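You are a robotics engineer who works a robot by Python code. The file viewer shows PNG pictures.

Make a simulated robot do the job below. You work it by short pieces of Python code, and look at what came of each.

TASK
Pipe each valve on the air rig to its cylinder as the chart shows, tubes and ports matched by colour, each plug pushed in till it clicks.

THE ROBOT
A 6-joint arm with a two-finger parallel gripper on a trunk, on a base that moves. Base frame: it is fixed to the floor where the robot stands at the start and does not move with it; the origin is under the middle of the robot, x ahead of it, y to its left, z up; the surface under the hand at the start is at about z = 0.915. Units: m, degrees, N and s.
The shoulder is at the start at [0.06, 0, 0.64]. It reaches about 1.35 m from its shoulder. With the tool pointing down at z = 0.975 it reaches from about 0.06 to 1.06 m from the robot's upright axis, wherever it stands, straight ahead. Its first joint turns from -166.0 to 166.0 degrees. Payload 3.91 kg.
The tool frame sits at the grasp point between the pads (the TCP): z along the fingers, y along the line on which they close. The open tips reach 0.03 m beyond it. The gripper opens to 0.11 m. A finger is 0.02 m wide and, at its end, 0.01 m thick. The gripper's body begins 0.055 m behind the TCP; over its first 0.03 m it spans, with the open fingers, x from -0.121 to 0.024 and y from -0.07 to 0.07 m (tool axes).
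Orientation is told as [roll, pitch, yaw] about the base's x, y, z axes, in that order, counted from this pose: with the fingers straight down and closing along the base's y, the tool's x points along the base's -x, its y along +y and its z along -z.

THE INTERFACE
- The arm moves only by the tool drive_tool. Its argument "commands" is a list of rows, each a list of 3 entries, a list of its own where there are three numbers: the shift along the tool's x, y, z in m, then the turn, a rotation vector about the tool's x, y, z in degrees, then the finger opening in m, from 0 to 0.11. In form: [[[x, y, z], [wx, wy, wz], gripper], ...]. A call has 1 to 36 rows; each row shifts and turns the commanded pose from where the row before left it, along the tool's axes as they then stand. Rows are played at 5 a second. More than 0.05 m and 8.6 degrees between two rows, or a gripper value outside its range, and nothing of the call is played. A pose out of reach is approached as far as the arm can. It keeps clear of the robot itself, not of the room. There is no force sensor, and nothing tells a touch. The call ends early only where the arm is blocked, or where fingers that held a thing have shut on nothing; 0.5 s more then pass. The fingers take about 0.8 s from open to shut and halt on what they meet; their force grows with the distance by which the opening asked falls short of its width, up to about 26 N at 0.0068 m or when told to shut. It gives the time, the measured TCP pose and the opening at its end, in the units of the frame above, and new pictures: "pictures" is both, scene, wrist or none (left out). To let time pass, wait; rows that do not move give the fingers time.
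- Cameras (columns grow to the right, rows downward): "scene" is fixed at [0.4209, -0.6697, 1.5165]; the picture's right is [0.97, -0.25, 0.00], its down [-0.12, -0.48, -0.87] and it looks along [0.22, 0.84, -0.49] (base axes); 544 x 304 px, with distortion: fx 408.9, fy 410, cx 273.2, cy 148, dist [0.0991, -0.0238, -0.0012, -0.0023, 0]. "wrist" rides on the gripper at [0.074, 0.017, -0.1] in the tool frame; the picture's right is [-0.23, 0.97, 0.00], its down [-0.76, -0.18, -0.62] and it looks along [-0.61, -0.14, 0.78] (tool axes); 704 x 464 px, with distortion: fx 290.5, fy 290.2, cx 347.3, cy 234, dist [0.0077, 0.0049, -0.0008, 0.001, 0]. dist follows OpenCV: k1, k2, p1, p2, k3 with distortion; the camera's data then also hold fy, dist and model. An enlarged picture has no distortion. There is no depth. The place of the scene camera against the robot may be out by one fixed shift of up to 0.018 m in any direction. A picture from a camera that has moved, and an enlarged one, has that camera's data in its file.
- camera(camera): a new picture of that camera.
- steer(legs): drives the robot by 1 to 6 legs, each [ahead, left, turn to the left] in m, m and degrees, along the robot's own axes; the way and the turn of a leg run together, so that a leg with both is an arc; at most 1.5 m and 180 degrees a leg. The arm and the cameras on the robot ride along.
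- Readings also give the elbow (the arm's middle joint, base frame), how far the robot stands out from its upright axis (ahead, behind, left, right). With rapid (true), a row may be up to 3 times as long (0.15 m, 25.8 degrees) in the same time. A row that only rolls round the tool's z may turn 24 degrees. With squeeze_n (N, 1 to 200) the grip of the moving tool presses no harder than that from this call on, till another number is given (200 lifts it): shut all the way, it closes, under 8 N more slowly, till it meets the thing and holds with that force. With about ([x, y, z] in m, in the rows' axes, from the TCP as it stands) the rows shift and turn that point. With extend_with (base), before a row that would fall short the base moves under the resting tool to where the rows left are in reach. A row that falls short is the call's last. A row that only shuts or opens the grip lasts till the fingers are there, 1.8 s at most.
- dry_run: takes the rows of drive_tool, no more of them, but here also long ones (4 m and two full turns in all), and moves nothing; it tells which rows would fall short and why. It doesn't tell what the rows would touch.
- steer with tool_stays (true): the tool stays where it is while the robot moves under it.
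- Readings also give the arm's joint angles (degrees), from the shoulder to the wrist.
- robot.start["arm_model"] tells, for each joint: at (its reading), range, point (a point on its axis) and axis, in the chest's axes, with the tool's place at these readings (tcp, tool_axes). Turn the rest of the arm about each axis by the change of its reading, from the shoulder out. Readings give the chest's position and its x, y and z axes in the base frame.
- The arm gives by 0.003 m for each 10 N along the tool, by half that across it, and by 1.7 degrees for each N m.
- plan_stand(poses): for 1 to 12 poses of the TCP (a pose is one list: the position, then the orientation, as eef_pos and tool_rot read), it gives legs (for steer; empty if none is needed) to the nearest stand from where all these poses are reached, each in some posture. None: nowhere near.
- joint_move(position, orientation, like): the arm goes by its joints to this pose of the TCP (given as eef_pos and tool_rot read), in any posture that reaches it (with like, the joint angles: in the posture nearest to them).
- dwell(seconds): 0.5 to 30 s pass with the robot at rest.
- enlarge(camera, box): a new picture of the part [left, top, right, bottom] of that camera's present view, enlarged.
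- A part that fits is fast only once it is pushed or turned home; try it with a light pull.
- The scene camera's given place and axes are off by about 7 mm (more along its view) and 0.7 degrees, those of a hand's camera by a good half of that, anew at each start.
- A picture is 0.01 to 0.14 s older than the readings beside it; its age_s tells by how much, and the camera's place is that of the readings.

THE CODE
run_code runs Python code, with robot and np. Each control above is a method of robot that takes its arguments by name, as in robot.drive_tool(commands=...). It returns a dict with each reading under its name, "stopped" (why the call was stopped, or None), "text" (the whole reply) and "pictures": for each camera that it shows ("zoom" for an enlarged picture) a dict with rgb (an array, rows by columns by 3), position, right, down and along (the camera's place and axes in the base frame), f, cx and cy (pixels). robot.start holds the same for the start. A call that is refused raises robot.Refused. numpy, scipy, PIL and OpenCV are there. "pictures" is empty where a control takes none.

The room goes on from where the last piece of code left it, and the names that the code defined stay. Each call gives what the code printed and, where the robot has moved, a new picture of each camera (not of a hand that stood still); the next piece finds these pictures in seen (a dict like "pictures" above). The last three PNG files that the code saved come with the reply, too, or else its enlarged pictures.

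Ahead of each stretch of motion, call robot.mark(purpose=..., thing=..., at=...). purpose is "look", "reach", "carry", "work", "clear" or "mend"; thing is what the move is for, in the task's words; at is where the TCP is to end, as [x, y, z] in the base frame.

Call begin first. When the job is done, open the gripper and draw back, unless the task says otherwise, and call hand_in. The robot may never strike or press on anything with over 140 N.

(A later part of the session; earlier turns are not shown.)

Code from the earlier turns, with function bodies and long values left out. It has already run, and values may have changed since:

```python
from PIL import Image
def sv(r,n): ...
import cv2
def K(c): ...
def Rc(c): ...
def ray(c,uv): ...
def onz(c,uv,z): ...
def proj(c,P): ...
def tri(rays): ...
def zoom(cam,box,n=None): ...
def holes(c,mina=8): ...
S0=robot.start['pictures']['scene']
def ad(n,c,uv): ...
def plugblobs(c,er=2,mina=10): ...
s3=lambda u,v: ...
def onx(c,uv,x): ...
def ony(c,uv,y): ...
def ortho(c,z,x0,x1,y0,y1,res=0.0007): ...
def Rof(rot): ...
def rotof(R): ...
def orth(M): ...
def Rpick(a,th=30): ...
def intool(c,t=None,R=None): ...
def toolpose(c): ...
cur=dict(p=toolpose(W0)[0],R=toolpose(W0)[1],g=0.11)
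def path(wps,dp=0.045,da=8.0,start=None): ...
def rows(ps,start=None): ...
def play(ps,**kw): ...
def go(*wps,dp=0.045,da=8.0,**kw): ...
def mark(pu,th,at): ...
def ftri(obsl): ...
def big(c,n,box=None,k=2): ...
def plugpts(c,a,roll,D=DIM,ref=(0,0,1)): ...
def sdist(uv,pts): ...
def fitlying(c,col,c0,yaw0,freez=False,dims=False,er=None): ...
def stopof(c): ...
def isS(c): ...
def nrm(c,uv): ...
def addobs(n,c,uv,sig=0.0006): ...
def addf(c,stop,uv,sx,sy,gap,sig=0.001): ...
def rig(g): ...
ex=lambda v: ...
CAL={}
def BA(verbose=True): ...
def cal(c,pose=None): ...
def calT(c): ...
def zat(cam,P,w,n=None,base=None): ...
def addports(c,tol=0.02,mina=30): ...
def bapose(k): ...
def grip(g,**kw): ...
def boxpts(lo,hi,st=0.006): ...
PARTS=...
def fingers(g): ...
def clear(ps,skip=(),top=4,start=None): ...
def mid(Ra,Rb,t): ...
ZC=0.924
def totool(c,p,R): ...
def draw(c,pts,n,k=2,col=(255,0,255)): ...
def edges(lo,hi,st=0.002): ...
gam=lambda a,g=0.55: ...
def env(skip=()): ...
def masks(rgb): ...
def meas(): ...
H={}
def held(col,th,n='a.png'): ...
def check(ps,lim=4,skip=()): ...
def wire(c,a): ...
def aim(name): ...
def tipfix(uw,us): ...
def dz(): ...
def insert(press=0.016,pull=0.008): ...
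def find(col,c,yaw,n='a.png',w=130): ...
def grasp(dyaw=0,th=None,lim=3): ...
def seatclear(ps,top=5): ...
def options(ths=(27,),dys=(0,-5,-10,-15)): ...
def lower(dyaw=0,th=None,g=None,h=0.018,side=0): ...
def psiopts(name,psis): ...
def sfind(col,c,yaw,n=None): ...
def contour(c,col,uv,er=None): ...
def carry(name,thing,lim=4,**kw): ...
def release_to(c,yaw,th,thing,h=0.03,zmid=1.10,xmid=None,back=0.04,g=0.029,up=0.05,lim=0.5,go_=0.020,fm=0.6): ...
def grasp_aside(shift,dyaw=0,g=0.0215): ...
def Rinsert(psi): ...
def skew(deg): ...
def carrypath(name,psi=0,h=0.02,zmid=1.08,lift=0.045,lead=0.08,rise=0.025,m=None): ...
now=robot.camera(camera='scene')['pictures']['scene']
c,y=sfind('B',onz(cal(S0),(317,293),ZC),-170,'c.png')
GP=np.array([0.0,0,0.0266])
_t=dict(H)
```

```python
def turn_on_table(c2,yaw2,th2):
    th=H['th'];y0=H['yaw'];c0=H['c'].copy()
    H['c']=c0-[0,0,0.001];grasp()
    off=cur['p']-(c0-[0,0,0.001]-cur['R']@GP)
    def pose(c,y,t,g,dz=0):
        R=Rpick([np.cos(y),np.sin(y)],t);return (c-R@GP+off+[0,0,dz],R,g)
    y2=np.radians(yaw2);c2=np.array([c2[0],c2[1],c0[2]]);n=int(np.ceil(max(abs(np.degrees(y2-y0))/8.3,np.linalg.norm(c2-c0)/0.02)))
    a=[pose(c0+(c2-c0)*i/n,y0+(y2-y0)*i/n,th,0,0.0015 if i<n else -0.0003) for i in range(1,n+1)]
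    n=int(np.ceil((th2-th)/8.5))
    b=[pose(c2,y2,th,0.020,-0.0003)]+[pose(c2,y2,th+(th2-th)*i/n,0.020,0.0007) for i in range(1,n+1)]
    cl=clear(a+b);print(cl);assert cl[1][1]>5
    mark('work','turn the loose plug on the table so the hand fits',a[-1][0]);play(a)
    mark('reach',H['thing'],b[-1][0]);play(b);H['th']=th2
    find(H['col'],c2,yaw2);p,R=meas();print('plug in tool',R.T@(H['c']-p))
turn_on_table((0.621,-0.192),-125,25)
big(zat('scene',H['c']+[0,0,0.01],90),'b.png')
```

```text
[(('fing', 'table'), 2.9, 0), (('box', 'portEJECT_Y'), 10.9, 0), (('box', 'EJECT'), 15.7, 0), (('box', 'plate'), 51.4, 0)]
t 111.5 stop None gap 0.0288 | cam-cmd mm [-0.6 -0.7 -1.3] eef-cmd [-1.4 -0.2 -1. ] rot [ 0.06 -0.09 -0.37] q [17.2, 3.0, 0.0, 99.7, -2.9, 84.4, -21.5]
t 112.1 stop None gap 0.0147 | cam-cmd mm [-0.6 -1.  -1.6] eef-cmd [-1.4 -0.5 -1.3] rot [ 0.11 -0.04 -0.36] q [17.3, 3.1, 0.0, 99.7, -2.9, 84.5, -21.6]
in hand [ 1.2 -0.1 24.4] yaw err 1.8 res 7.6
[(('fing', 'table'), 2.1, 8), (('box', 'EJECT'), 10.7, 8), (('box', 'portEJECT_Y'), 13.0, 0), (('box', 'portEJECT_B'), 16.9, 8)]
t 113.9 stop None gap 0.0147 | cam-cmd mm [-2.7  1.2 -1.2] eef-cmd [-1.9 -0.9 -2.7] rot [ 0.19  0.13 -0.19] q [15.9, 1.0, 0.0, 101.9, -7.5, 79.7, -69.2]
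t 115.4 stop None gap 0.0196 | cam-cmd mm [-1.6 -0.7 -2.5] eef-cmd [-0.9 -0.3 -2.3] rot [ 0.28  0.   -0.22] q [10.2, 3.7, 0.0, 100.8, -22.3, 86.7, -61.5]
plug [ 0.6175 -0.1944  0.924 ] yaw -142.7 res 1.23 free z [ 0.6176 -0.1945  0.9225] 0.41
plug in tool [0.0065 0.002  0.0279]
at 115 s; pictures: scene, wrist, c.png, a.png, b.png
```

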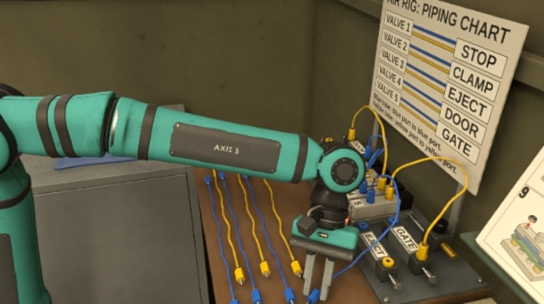

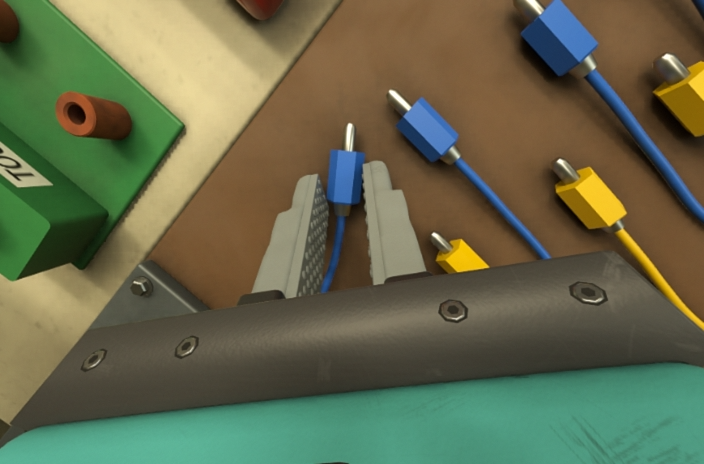

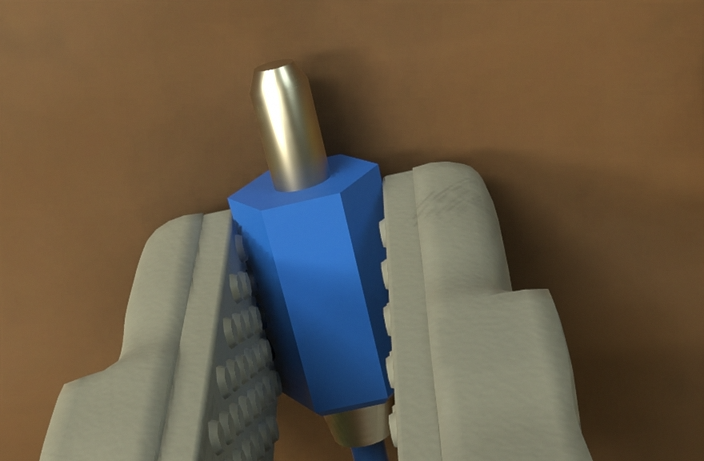

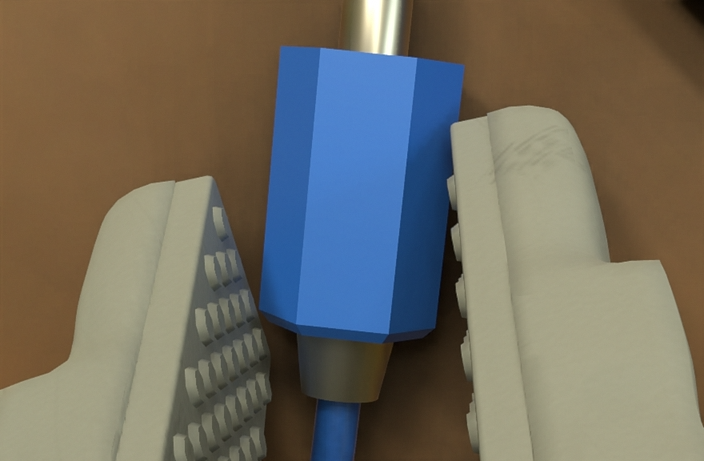

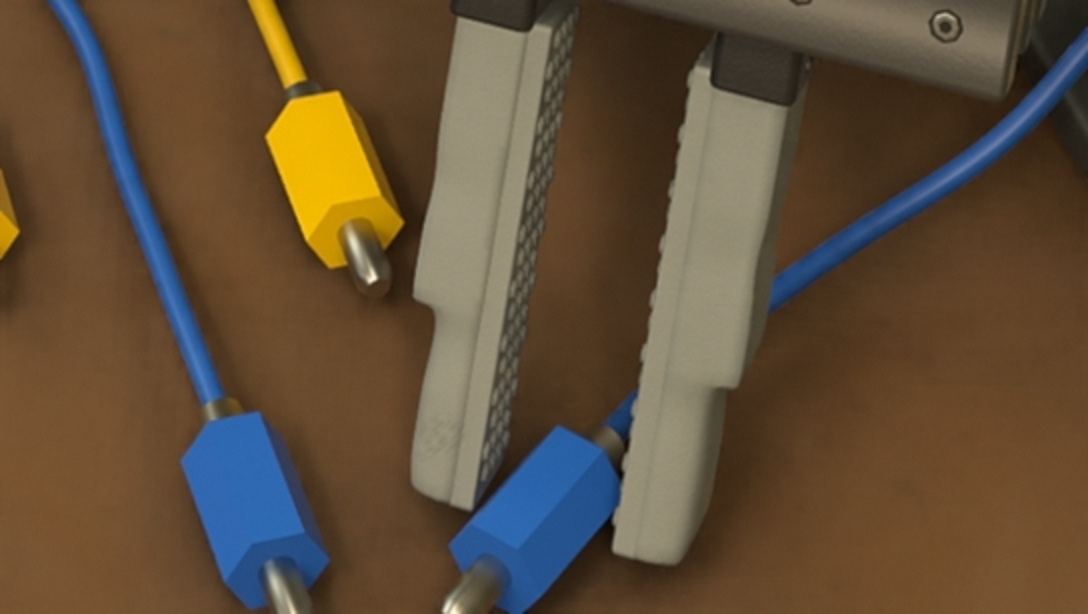

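```python
R=cur['R'];p,_=meas();hd=R[:,0]*[1,1,0];hd/=np.linalg.norm(hd);d=H['c']-(p+R@GP);print(d)
play([(cur['p']+hd*(d@hd)+[0,0,d[2]-0.0008],R,0.020)])
find('B',H['c'],-142);p,_=meas();t=R.T@(H['c']-p);print('plug in tool',t)
if abs(t[0])<0.0035:
    grip(0);held('B',25,'c.png')
```

```text
[-0.0054 -0.004   0.0015]
t 116.1 stop None gap 0.0197 | cam-cmd mm [-0.9 -0.1 -1. ] eef-cmd [-0.4 -0.  -1. ] rot [ 0.12  0.05 -0.22] q [10.7, 3.4, 0.0, 101.0, -22.4, 86.6, -62.0]
plug [ 0.6148 -0.1988  0.924 ] yaw -144.5 res 0.58 free z [ 0.6148 -0.1988  0.9242] 0.55
plug in tool [0.0051 0.002  0.0296]
at 116 s; pictures: scene, wrist, a.png
```

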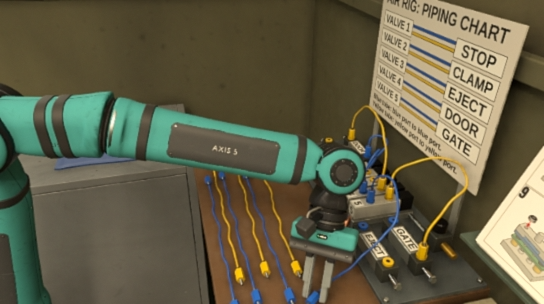

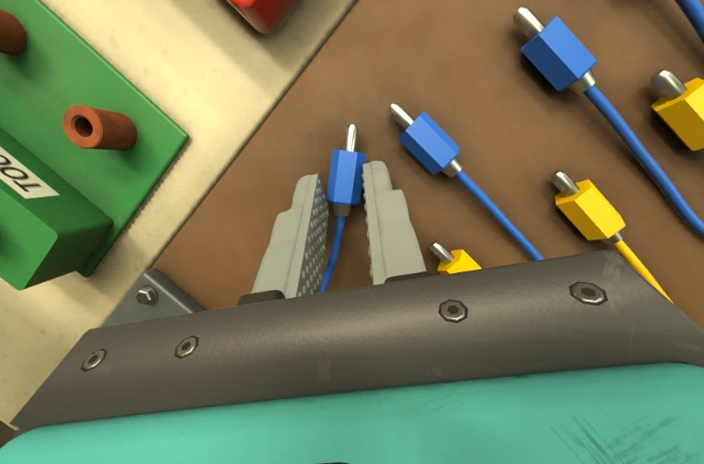

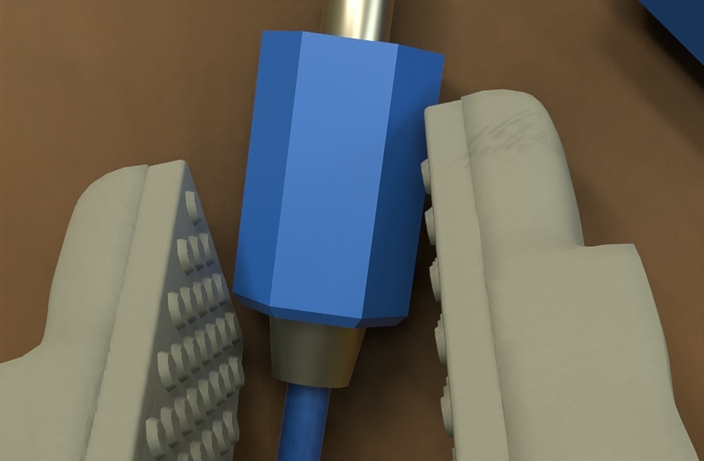

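```python
options((25,22),(4,8,12))
_t=dict(H)
for th in(25,22):
    ax=np.array([np.cos(np.radians(th)),0,np.sin(np.radians(th))]);H.update(th=th,tip=GP+0.0233*ax);psiopts('GATE_B',(0,10))
H.update(_t)
```

```text
25 4 [(('box', 'EJECT'), -1.5, 0), (('fing', 'table'), 1.2, 0), (('box', 'plate'), 11.1, 0), (('box', 'table'), 18.7, 0)]
25 8 [(('fing', 'table'), 1.2, 0), (('box', 'EJECT'), 2.2, 0), (('box', 'plate'), 13.2, 0), (('box', 'table'), 18.7, 0)]
25 12 [(('fing', 'table'), 1.2, 0), (('box', 'EJECT'), 7.4, 0), (('box', 'plate'), 17.3, 0), (('box', 'table'), 18.7, 0)]
22 4 [(('box', 'EJECT'), 0.6, 0), (('fing', 'table'), 1.7, 0), (('box', 'plate'), 18.6, 0), (('box', 'table'), 26.3, 0)]
22 8 [(('fing', 'table'), 1.7, 0), (('box', 'EJECT'), 5.3, 0), (('box', 'plate'), 20.2, 0), (('box', 'table'), 26.3, 0)]
22 12 [(('fing', 'table'), 1.7, 0), (('box', 'EJECT'), 10.9, 0), (('box', 'plate'), 23.5, 0), (('box', 'portEJECT_B'), 25.4, 0)]
0 [(('fing', 'valves'), 15.2, 0), (('body', 'valves'), 22.9, 0), (('fing', 'portV5_B'), 23.2, 0), (('fing', 'portEJECT_B'), 23.4, 0)]
10 [(('fing', 'valves'), 20.0, 0), (('fing', 'portEJECT_B'), 22.4, 0), (('fing', 'EJECT'), 23.1, 0), (('body', 'portEJECT_B'), 23.9, 0)]
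0 [(('fing', 'valves'), 15.2, 0), (('cam', 'table'), 16.1, 0), (('body', 'portEJECT_B'), 20.0, 0), (('fing', 'portEJECT_B'), 20.8, 0)]
10 [(('cam', 'table'), 16.1, 0), (('fing', 'portEJECT_B'), 19.8, 0), (('body', 'portEJECT_B'), 19.9, 0), (('fing', 'valves'), 20.0, 0)]
at 116 s; pictures: none, as the robot has not moved
```

```python
p,_=meas();off=cur['p']-p;y=np.radians(-134);Rg=Rpick([np.cos(y),np.sin(y)],23);H['th']=23
here=cur['p']+cur['R']@GP
play([(here-mid(cur['R'],Rg,0.4)@GP,mid(cur['R'],Rg,0.4),0.027),(here-Rg@GP,Rg,0.027),(H['c']-Rg@GP+off,Rg,0.027)])
find('B',H['c'],-148);p,R=meas();t=R.T@(H['c']-p);print('plug in tool',t)
if abs(t[0])<0.0035 and abs(np.degrees(H['yaw'])+134)<23:
    grip(0);held('B',23,'c.png')
```

```text
t 117.4 stop None gap 0.0266 | cam-cmd mm [-1.1 -0.1 -1.9] eef-cmd [-1.1 -1.1 -0.6] rot [-0.07  0.18 -0.28] q [12.3, 3.9, 0.0, 100.2, -19.5, 88.6, -55.3]
plug [ 0.6104 -0.2017  0.924 ] yaw -170.2 res 1.39 free z [ 0.6107 -0.2017  0.9221] 0.37
plug in tool [0.0041 0.0011 0.0281]
at 117 s; pictures: scene, wrist, a.png
```

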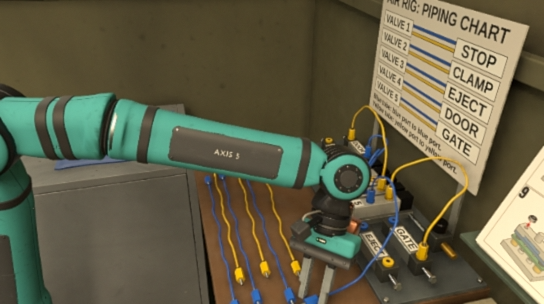

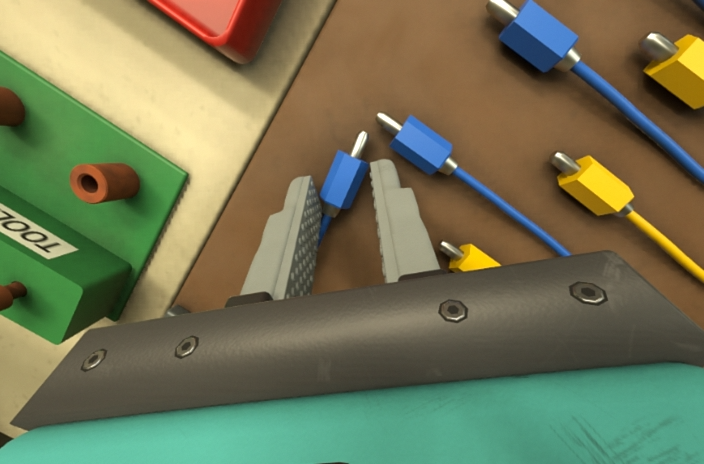

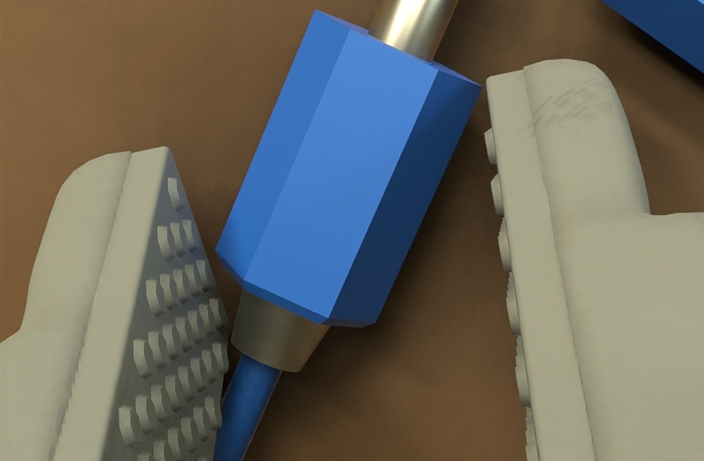

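```python
bp=boxpts([-0.118,-0.031,-0.11],[-0.079,0.033,-0.049]);bp[:,0]+=0.004*(bp[:,2]+0.11)/0.061-0.001
t=np.linspace(0,2*np.pi,24);PARTS['box']=np.r_[bp,np.c_[-0.103+0.023*np.cos(t),0.006+0.023*np.sin(t),np.full(24,-0.045)]]
options((21,19,18),(12,15,18,21))
_t=dict(H)
for th in(19,18):
    ax=np.array([np.cos(np.radians(th)),0,np.sin(np.radians(th))]);H.update(th=th,tip=GP+0.0233*ax);psiopts('GATE_B',(0,))
    Rb=Rof([0,-(90-th),0]);e=CAL['P']['GATE_B']+[0,0,-0.014]-Rb@H['tip'];print((e+PARTS['cam']@Rb.T).min(0))
H.update(_t)
```

```text
21 12 [(('box', 'EJECT'), -2.2, 0), (('box', 'portEJECT_Y'), 1.0, 0), (('fing', 'table'), 1.8, 0), (('box', 'plate'), 20.8, 0)]
21 15 [(('box', 'EJECT'), -1.8, 0), (('fing', 'table'), 1.8, 0), (('box', 'portEJECT_Y'), 5.8, 0), (('box', 'plate'), 20.8, 0)]
21 18 [(('box', 'EJECT'), -1.5, 0), (('fing', 'table'), 1.8, 0), (('box', 'portEJECT_Y'), 13.0, 0), (('box', 'plate'), 20.8, 0)]
21 21 [(('box', 'EJECT'), 0.6, 0), (('fing', 'table'), 1.8, 0), (('box', 'portEJECT_Y'), 20.2, 0), (('box', 'plate'), 20.8, 0)]
19 12 [(('box', 'EJECT'), -1.2, 0), (('fing', 'table'), 2.1, 0), (('box', 'portEJECT_Y'), 4.3, 0), (('box', 'plate'), 25.7, 0)]
19 15 [(('box', 'EJECT'), 0.1, 0), (('fing', 'table'), 2.1, 0), (('box', 'portEJECT_Y'), 6.9, 0), (('box', 'plate'), 25.7, 0)]
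19 18 [(('box', 'EJECT'), 1.7, 0), (('fing', 'table'), 2.1, 0), (('box', 'portEJECT_Y'), 13.1, 0), (('box', 'plate'), 25.7, 0)]
19 21 [(('fing', 'table'), 2.1, 0), (('box', 'EJECT'), 3.4, 0), (('box', 'portEJECT_Y'), 20.2, 0), (('box', 'plate'), 25.7, 0)]
18 12 [(('box', 'EJECT'), -0.4, 0), (('fing', 'table'), 2.3, 0), (('box', 'portEJECT_Y'), 5.3, 0), (('box', 'plate'), 28.2, 0)]
18 15 [(('box', 'EJECT'), 0.7, 0), (('fing', 'table'), 2.3, 0), (('box', 'portEJECT_Y'), 7.4, 0), (('box', 'plate'), 28.2, 0)]
18 18 [(('box', 'EJECT'), 2.3, 0), (('fing', 'table'), 2.3, 0), (('box', 'portEJECT_Y'), 13.3, 0), (('box', 'plate'), 28.2, 0)]
18 21 [(('fing', 'table'), 2.3, 0), (('box', 'EJECT'), 4.3, 0), (('box', 'portEJECT_Y'), 20.2, 0), (('box', 'plate'), 28.2, 0)]
0 [(('cam', 'table'), 7.1, 0), (('fing', 'valves'), 15.2, 0), (('body', 'portEJECT_B'), 16.2, 0), (('fing', 'portEJECT_B'), 18.1, 0)]
[ 0.6517 -0.0815  0.9241]
0 [(('fing', 'GATE'), 4.3, 0), (('body', 'portEJECT_B'), 14.9, 0), (('fing', 'valves'), 15.2, 0), (('fing', 'portEJECT_B'), 17.2, 0)]
[ 0.6522 -0.0815  0.9212]
at 117 s; pictures: none, as the robot has not moved
```

```python
p,_=meas();off=cur['p']-p
def gpose(c,y,t,g,dz=0):
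    R=Rpick([np.cos(np.radians(y)),np.sin(np.radians(y))],t);return (np.array([c[0],c[1],ZC])-R@GP+off+[0,0,dz],R,g)
c0=H['c'].copy();here=p+cur['R']@GP;cf=c0+[-0.002,-0.0005,0]
a=[gpose(here,-138,15.5,.027),gpose(here*.7+cf*.3,-146,13,.027),gpose(here*.3+cf*.7,-154,12,.027),gpose(cf,-162,12,.027,-0.0005)]
print(clear(a))
mark('mend','blue plug that sprang back',a[-1][0]);play(a)
find('B',c0,-170);p,R=meas();t=R.T@(H['c']-p);print('plug in tool',t)
assert abs((np.degrees(H['yaw'])+162+180)%360-180)<20
grip(0);held('B',12,'c.png')
c2=np.array([0.596,-0.224,ZC])
a=[gpose(cf*.5+c2*.5+[0.003,0,0],-159,12,0,0.0015),gpose(c2,-156,12,0,-0.0003)]
b=[gpose(c2,-156,12,.019,-0.0003),gpose(c2,-156,18,.019),gpose(c2,-156,23,.019)]
cl=clear(a+b);print(cl);assert cl[1][1]>5
play(a);play(b);H['th']=23
find('B',c2,-156);p,R=meas();t=R.T@(H['c']-p);print('plug in tool',t)
zoom('scene',[255,130,445,304],'b.png');
```

```text
[(('fing', 'table'), 3.2, 0), (('box', 'EJECT'), 9.2, 3), (('box', 'portEJECT_Y'), 14.6, 3), (('box', 'plate'), 28.0, 0)]
t 118.8 stop None gap 0.0266 | cam-cmd mm [-1.3 -0.8 -0.3] eef-cmd [-1.8 -2.  -2.8] rot [ 0.    0.23 -0.22] q [17.6, 2.9, 0.0, 100.0, -6.9, 87.0, -34.4]
plug [ 0.6086 -0.2027  0.924 ] yaw -171.9 res 1.12 free z [ 0.6091 -0.2027  0.9224] 0.4
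plug in tool [-0.0006  0.      0.0257]
t 119.4 stop None gap 0.0146 | cam-cmd mm [-1.2 -0.3 -0.2] eef-cmd [-1.7 -1.5 -2.8] rot [ 0.01  0.29 -0.25] q [17.6, 2.9, 0.0, 99.9, -6.9, 87.0, -34.3]
in hand [-0.8 -0.1 25.7] yaw err 1.8 res 4.09
[(('fing', 'table'), 2.8, 4), (('box', 'EJECT'), 6.2, 4), (('box', 'portEJECT_Y'), 10.9, 4), (('box', 'plate'), 17.0, 4)]
t 120.6 stop None gap 0.0146 | cam-cmd mm [-0.6  0.  -0.7] eef-cmd [-0.8  0.2 -1.5] rot [ 0.06  0.08 -0.42] q [19.5, 2.1, 0.0, 100.9, -8.1, 85.7, -41.9]
t 122.0 stop None gap 0.0195 | cam-cmd mm [-1.6 -0.4 -0.2] eef-cmd [-0.9 -1.9 -0.7] rot [ 0.15  0.03 -0.39] q [17.0, 5.2, 0.0, 98.5, -14.6, 93.7, -39.2]
plug [ 0.5963 -0.2215  0.924 ] yaw -156.4 res 5.93 free z [ 0.5971 -0.222   0.9154] 7.56
plug in tool [-0.0018  0.0025  0.0267]
at 122 s; pictures: scene, wrist, c.png, a.png, b.png
```

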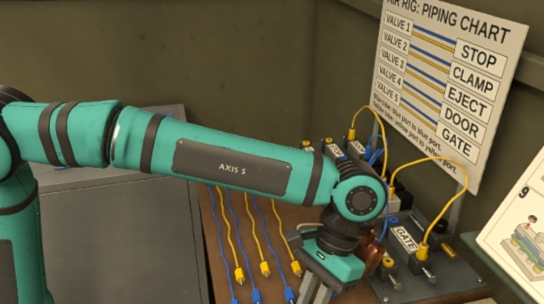

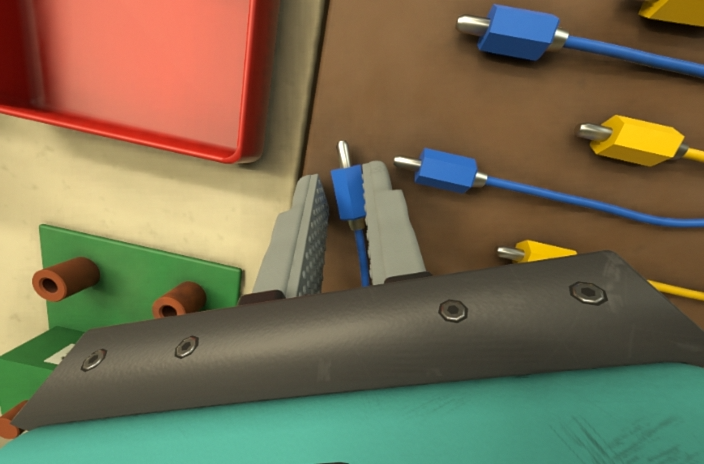

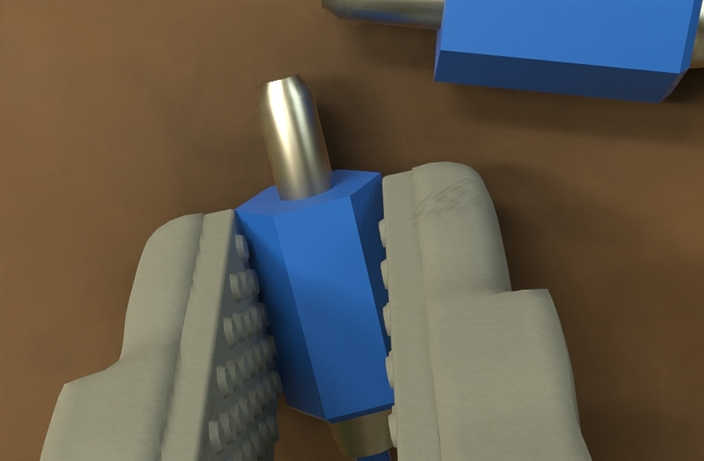

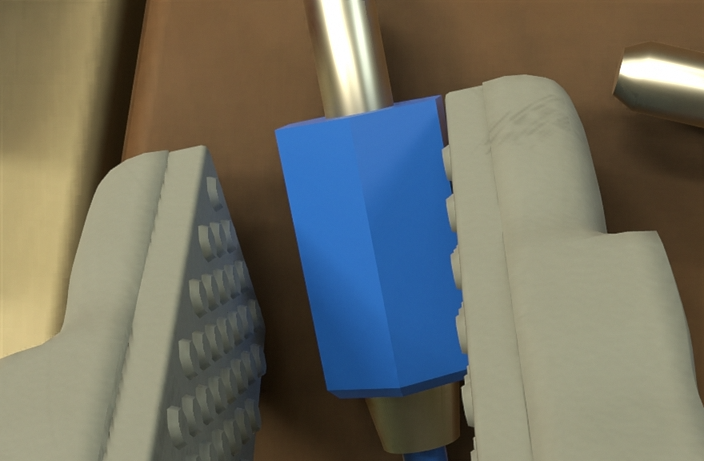

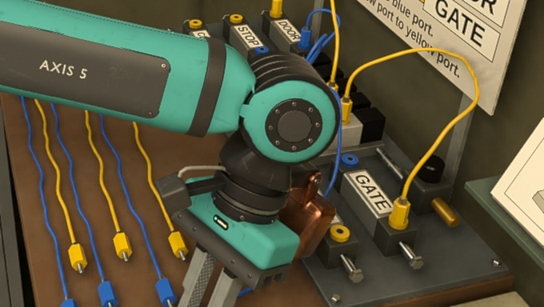

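```python
R=cur['R'];hd=R[:,0]*[1,1,0];hd/=np.linalg.norm(hd)
q=cur['p']-hd*0.002+R[:,1]*0.0015
play([(q,R,.019),(q,R,0)]);held('B',23,'c.png')
```

```text
t 122.9 stop None gap 0.0128 | cam-cmd mm [-1.9 -0.2 -0.2] eef-cmd [-2.4 -2.1 -1.2] rot [ 0.22  0.18 -0.44] q [16.7, 5.3, 0.0, 98.5, -14.5, 93.9, -39.1]
in hand [-1.1 -0.7 26.7] yaw err 2.5 res 5.71
at 123 s; pictures: scene, wrist, c.png
```

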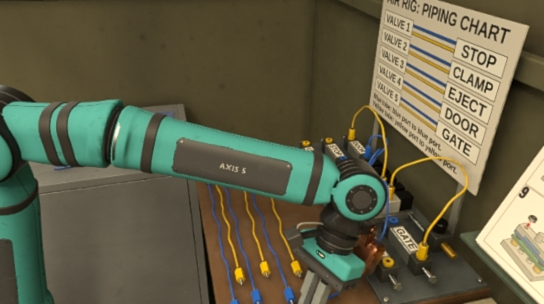

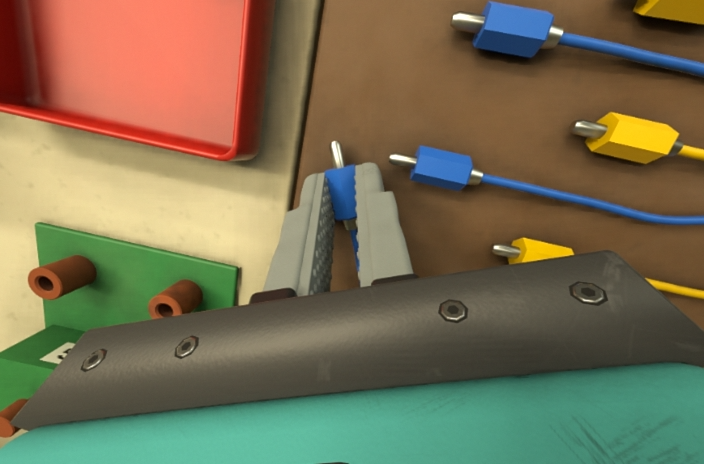

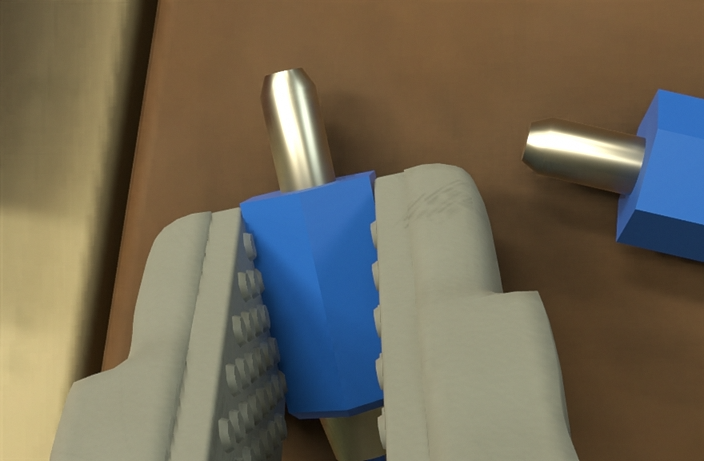

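```python
def setax(th):
    H['th']=th;H['ax']=np.array([np.cos(np.radians(th)),0,np.sin(np.radians(th))]);H['tip']=H['g']+H['ax']*0.0233
H['g']=np.array([-0.0007,0,0.026]);setax(21)
carry('GATE_B','blue tube plug to GATE blue port',psi=0,m=[0.66,-0.16,1.07],lead=0.05,rise=0.035)
```

```text
16 [(('box', 'EJECT'), 16.3, 0), (('box', 'portEJECT_Y'), 20.1, 0), (('fing', 'table'), 24.0, 0), (('fing', 'plugV5_B'), 28.3, 15)] every row is in reach
seated [(('fing', 'portGATE_B'), 2.5, 0), (('fing', 'GATE'), 5.5, 0), (('cam', 'table'), 14.2, 0), (('fing', 'valves'), 15.2, 0), (('body', 'portEJECT_B'), 19.6, 0)]
t 126.9 stop None gap 0.0128 | cam-cmd mm [-2.3 -0.2 -0.2] eef-cmd [-1.4 -0.4 -0.6] rot [ 0.09  0.01 -0.18] q [8.7, -2.1, 0.0, 111.9, 81.0, 8.0, -83.8]
ports ['GATE_B', 'EJECT_B'] fix mm [ 0.  -0.2  1. ] res 2.1 TIP-PORT [-1.8 -0.6 20.7] axis [ 0.0016  0.0013 -1.    ]
at 127 s; pictures: scene, wrist, a.png, b.png, c.png
```

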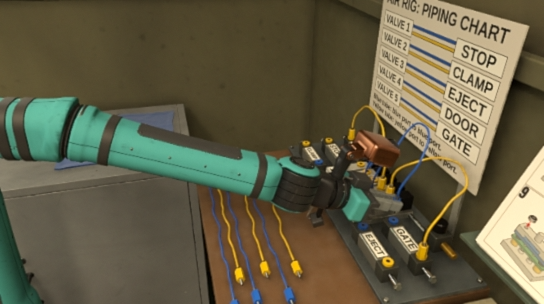

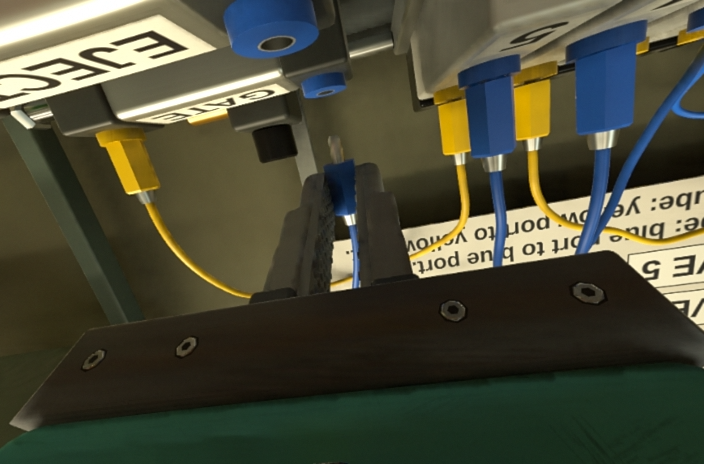

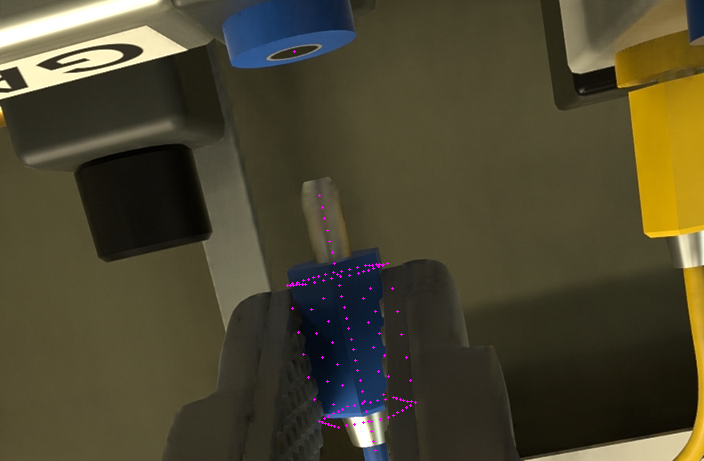

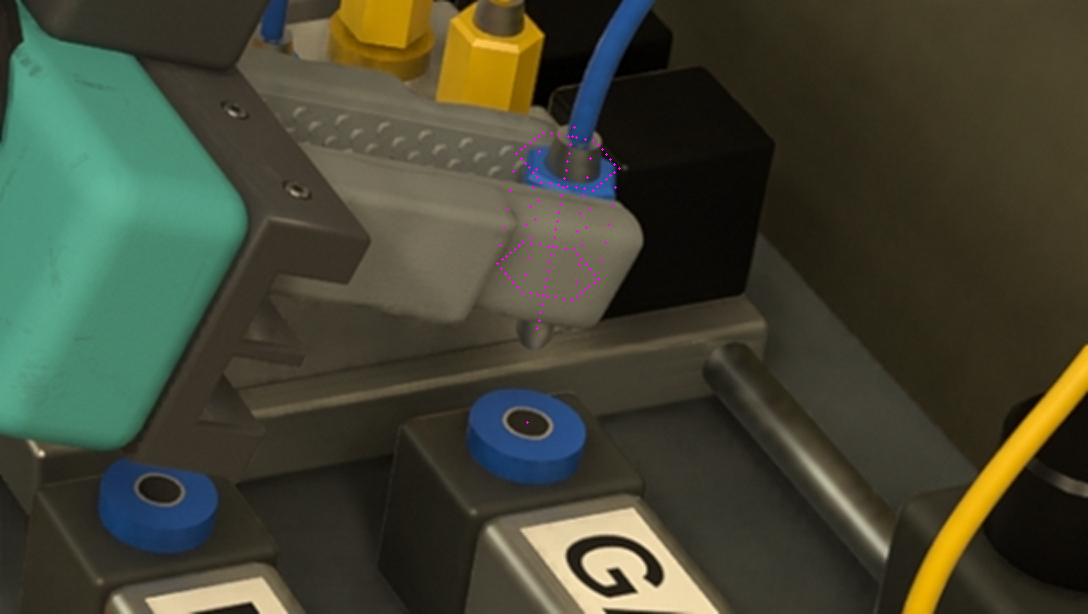

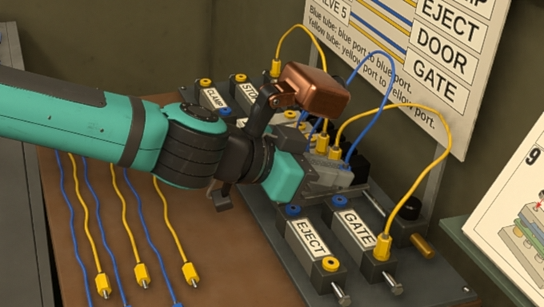

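```python
def axisfix(tw,ts,cw,cs):
    t,e=tri([ray(H['sw'],tw),ray(H['ss'],np.array(ts)/2-0.25)]);c,e2=tri([ray(H['sw'],cw),ray(H['ss'],np.array(cs)/2-0.25)])
    a=t-c;print('len',np.linalg.norm(a),'lean deg',np.degrees(a[:2]/np.linalg.norm(a)),e,e2);return t,a/np.linalg.norm(a)
t,a=axisfix((316,179),(533,344),(372,444),(577,137));tipfix((316,179),(533,344))
z=zoom('wrist',[280,125,420,230]);Image.fromarray(gam(z['rgb'],.6)).save('a.png')
big(zat('scene',CAL['P']['GATE_B']+[0,0,0.035],60),'b.png')
```

```text
len 0.042679229443388374 lean deg [-1.0747  0.5752] [0.0003, 0.0003] [0.0003, 0.0003]
tip-port [-2.2 -0.7 18. ] [0.0003, 0.0003]
at 127 s; pictures: a.png, b.png
```

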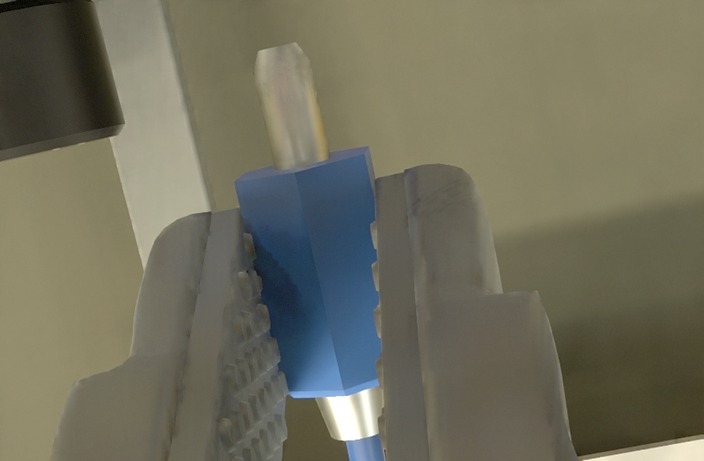

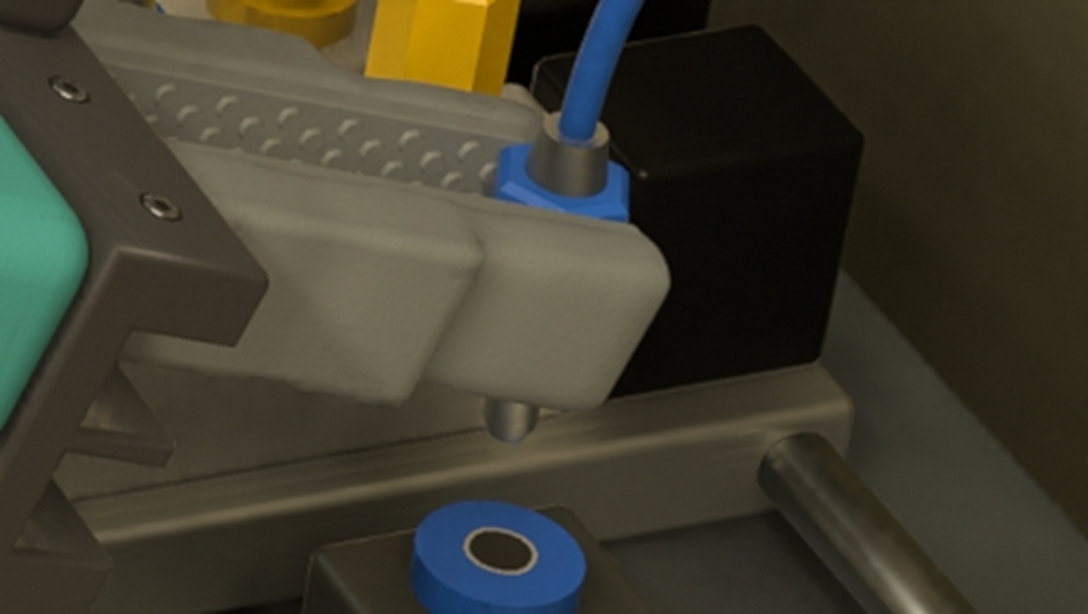

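```python
insert(press=0.0165,pull=0.0085)
zoom('scene',[300,100,480,290],'c.png');
```

```text
t 128.2 stop None gap 0.0128 | cam-cmd mm [-0.9 -1.   1.1] eef-cmd [-2.5 -1.7  0.2] rot [-0.07 -0.09 -0.27] q [8.6, -1.3, 0.0, 113.4, 98.9, 7.9, -101.9]
t 129.4 stop None gap 0.0128 | cam-cmd mm [-2.9 -1.5  4.6] eef-cmd [-1.7 -1.3  4.9] rot [ 0.2  -0.49 -0.14] q [8.7, -1.0, 0.0, 114.2, 108.6, 8.4, -111.5]
t 130.2 stop None gap 0.0128 | cam-cmd mm [-0.4 -0.3 -3.5] eef-cmd [-1.3 -1.3 -3. ] rot [ 0.06  0.2  -0.24] q [8.6, -1.1, 0.0, 113.9, 101.3, 8.0, -104.3]
give mm: entry 1.0 press 5.2 pull -2.8; depth pressed 11.3 pulled 11.3
at 130 s; pictures: scene, wrist, a.png, b.png, c.png
```

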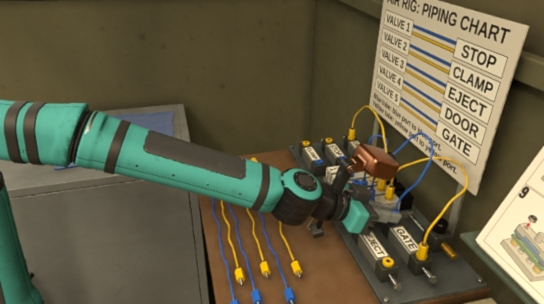

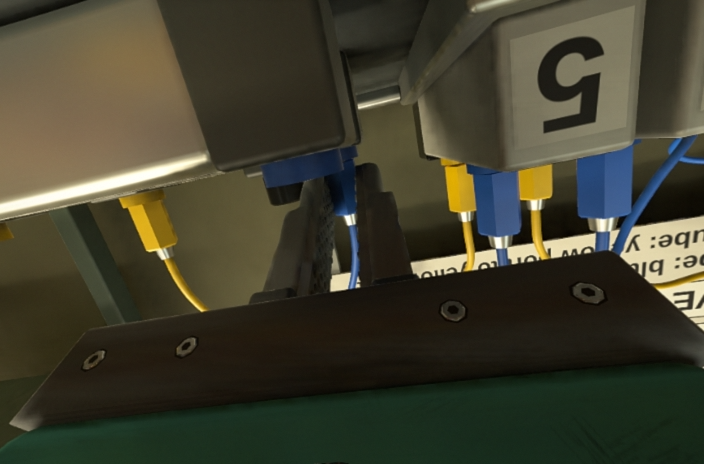

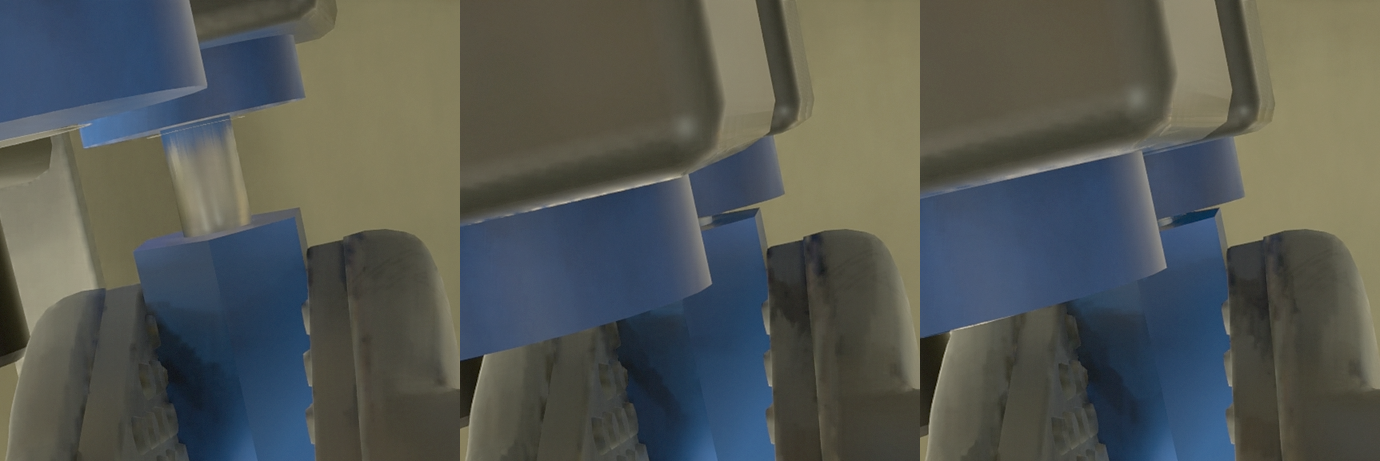

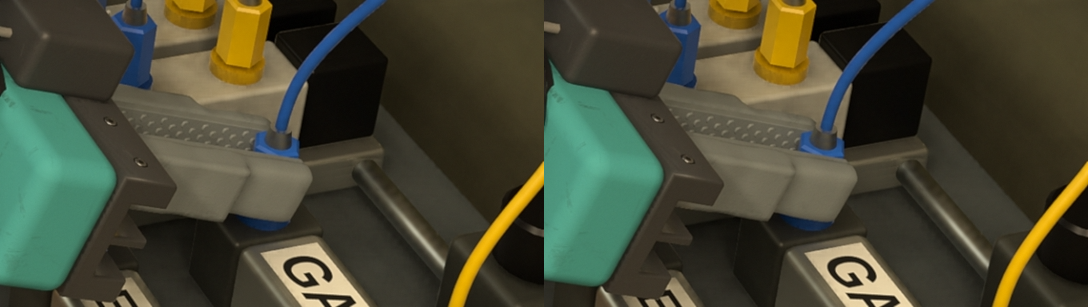

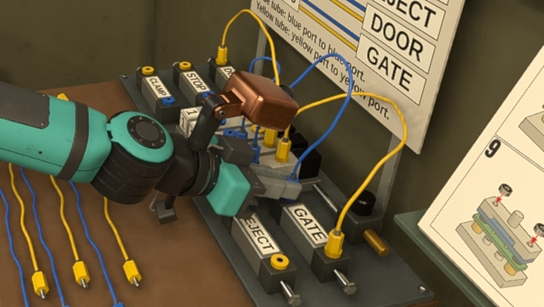

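```python
i1=zoom('wrist',[300,130,390,189])['rgb']
play([(H['base']+[0,0,-0.0065],cur['R'],0)])
i2=zoom('wrist',[300,130,390,189])['rgb']
Image.fromarray(gam(np.concatenate([i1,i2],1),.7)).save('a.png')
z=zat('wrist',CAL['P']['GATE_Y'],118);Image.fromarray(gam(z['rgb'],.7)).save('b.png')
```

```text
t 130.9 stop None gap 0.0128 | cam-cmd mm [-2.3 -1.2 -4. ] eef-cmd [-1.2 -2.  -4.8] rot [ 0.08  0.47 -0.36] q [8.6, -1.2, 0.0, 113.7, 98.8, 7.8, -101.8]
at 131 s; pictures: scene, wrist, a.png, b.png
```

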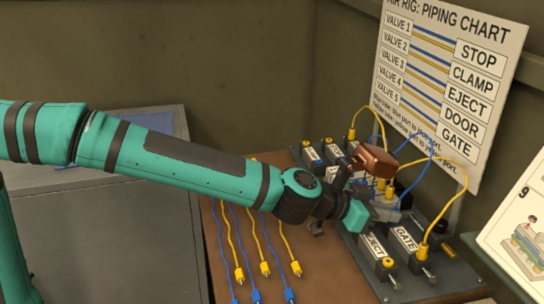

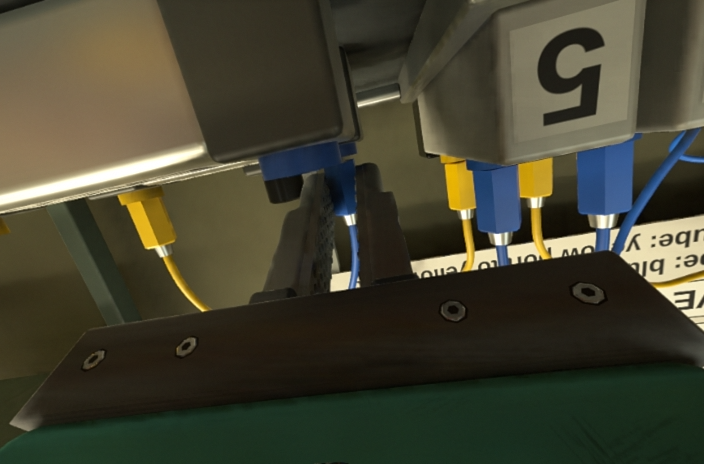

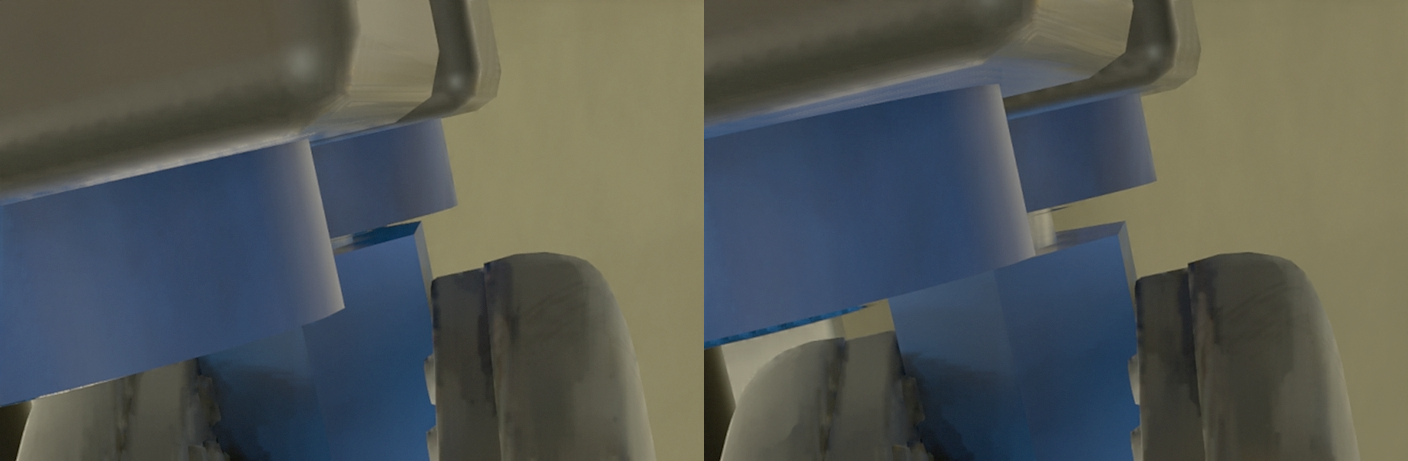

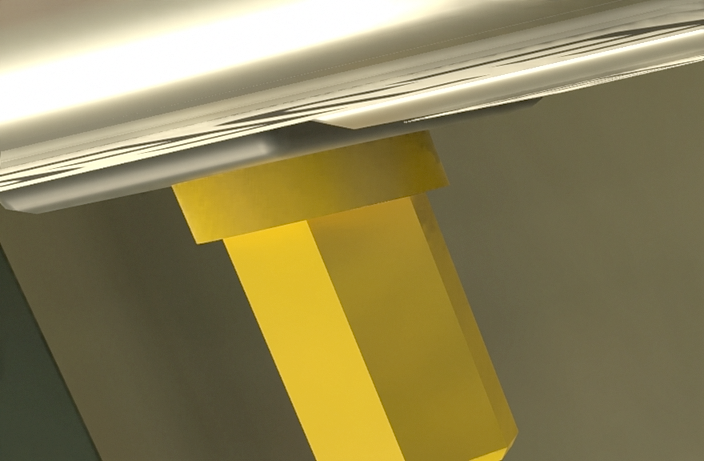

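```python
def track_init(name,w=70):
    P=CAL['P'][name];z=zat('scene',P+[0,0,0.02],w);p,R=meas();uv=proj(cal(z),p+R@H['g']+[0,0,0.013])[0].astype(int)
    H['trk']=dict(name=name,w=w,uv=uv,T=z['rgb'][uv[1]-16:uv[1]+22,uv[0]-22:uv[0]+22].copy(),cam=cal(z),P=p+R@H['g']+[0,0,0.013])
def track():
    k=H['trk'];z=zat('scene',CAL['P'][k['name']]+[0,0,0.02],k['w']);m=cv2.matchTemplate(z['rgb'],k['T'],cv2.TM_CCOEFF_NORMED);j,i=np.unravel_index(m.argmax(),m.shape)
    sp=lambda a,b,c:0.5*(a-c)/(a-2*b+c)
    d=np.array([i+sp(*m[j,i-1:i+2])+22,j+sp(*m[j-1:j+2,i])+16])-k['uv']
    return np.round((ony(k['cam'],proj(k['cam'],k['P'])[0]+d,k['P'][1])-k['P'])*1e3,2),round(float(m.max()),2)
track_init('GATE_B');b=H['base'];R=cur['R']
mark('mend','blue plug at GATE that did not click',b+[0,0,0.005])
for h in(-0.004,0.0,0.006):
    play([(b+[0,0,h],R,0)]);print('   h',h,'moved',track())
aim('GATE_B')
```

```text
t 131.6 stop None gap 0.0128 | cam-cmd mm [-2.4 -1.4 -0.2] eef-cmd [-1.1 -2.7 -1.3] rot [ 0.08  0.05 -0.22] q [8.6, -1.3, 0.0, 113.4, 97.9, 7.9, -100.8]
   h -0.004 moved (array([-0.05,  0.  ,  5.61]), 0.99)
t 132.3 stop None gap 0.0128 | cam-cmd mm [-1.3 -1.6  0.4] eef-cmd [-1.4 -2.2 -1.2] rot [ 0.    0.01 -0.21] q [8.6, -1.4, 0.0, 113.1, 94.9, 7.9, -97.9]
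   h 0.0 moved (array([-0.05,  0.  , 10.16]), 0.99)
t 133.1 stop None gap 0.0128 | cam-cmd mm [-1.5 -1.  -0.9] eef-cmd [-2.2 -1.6 -1.1] rot [ 0.11  0.07 -0.26] q [8.6, -1.6, 0.0, 112.6, 90.2, 7.8, -93.1]
   h 0.006 moved (array([ 0.17,  0.  , 15.74]), 0.99)
ports ['EJECT_B'] fix mm [0.3 0.5 1.1] res 2.1 TIP-PORT [ 0.6 -0.1  8. ] axis [-0.0017  0.0022 -1.    ]
at 133 s; pictures: scene, wrist, a.png, b.png
```

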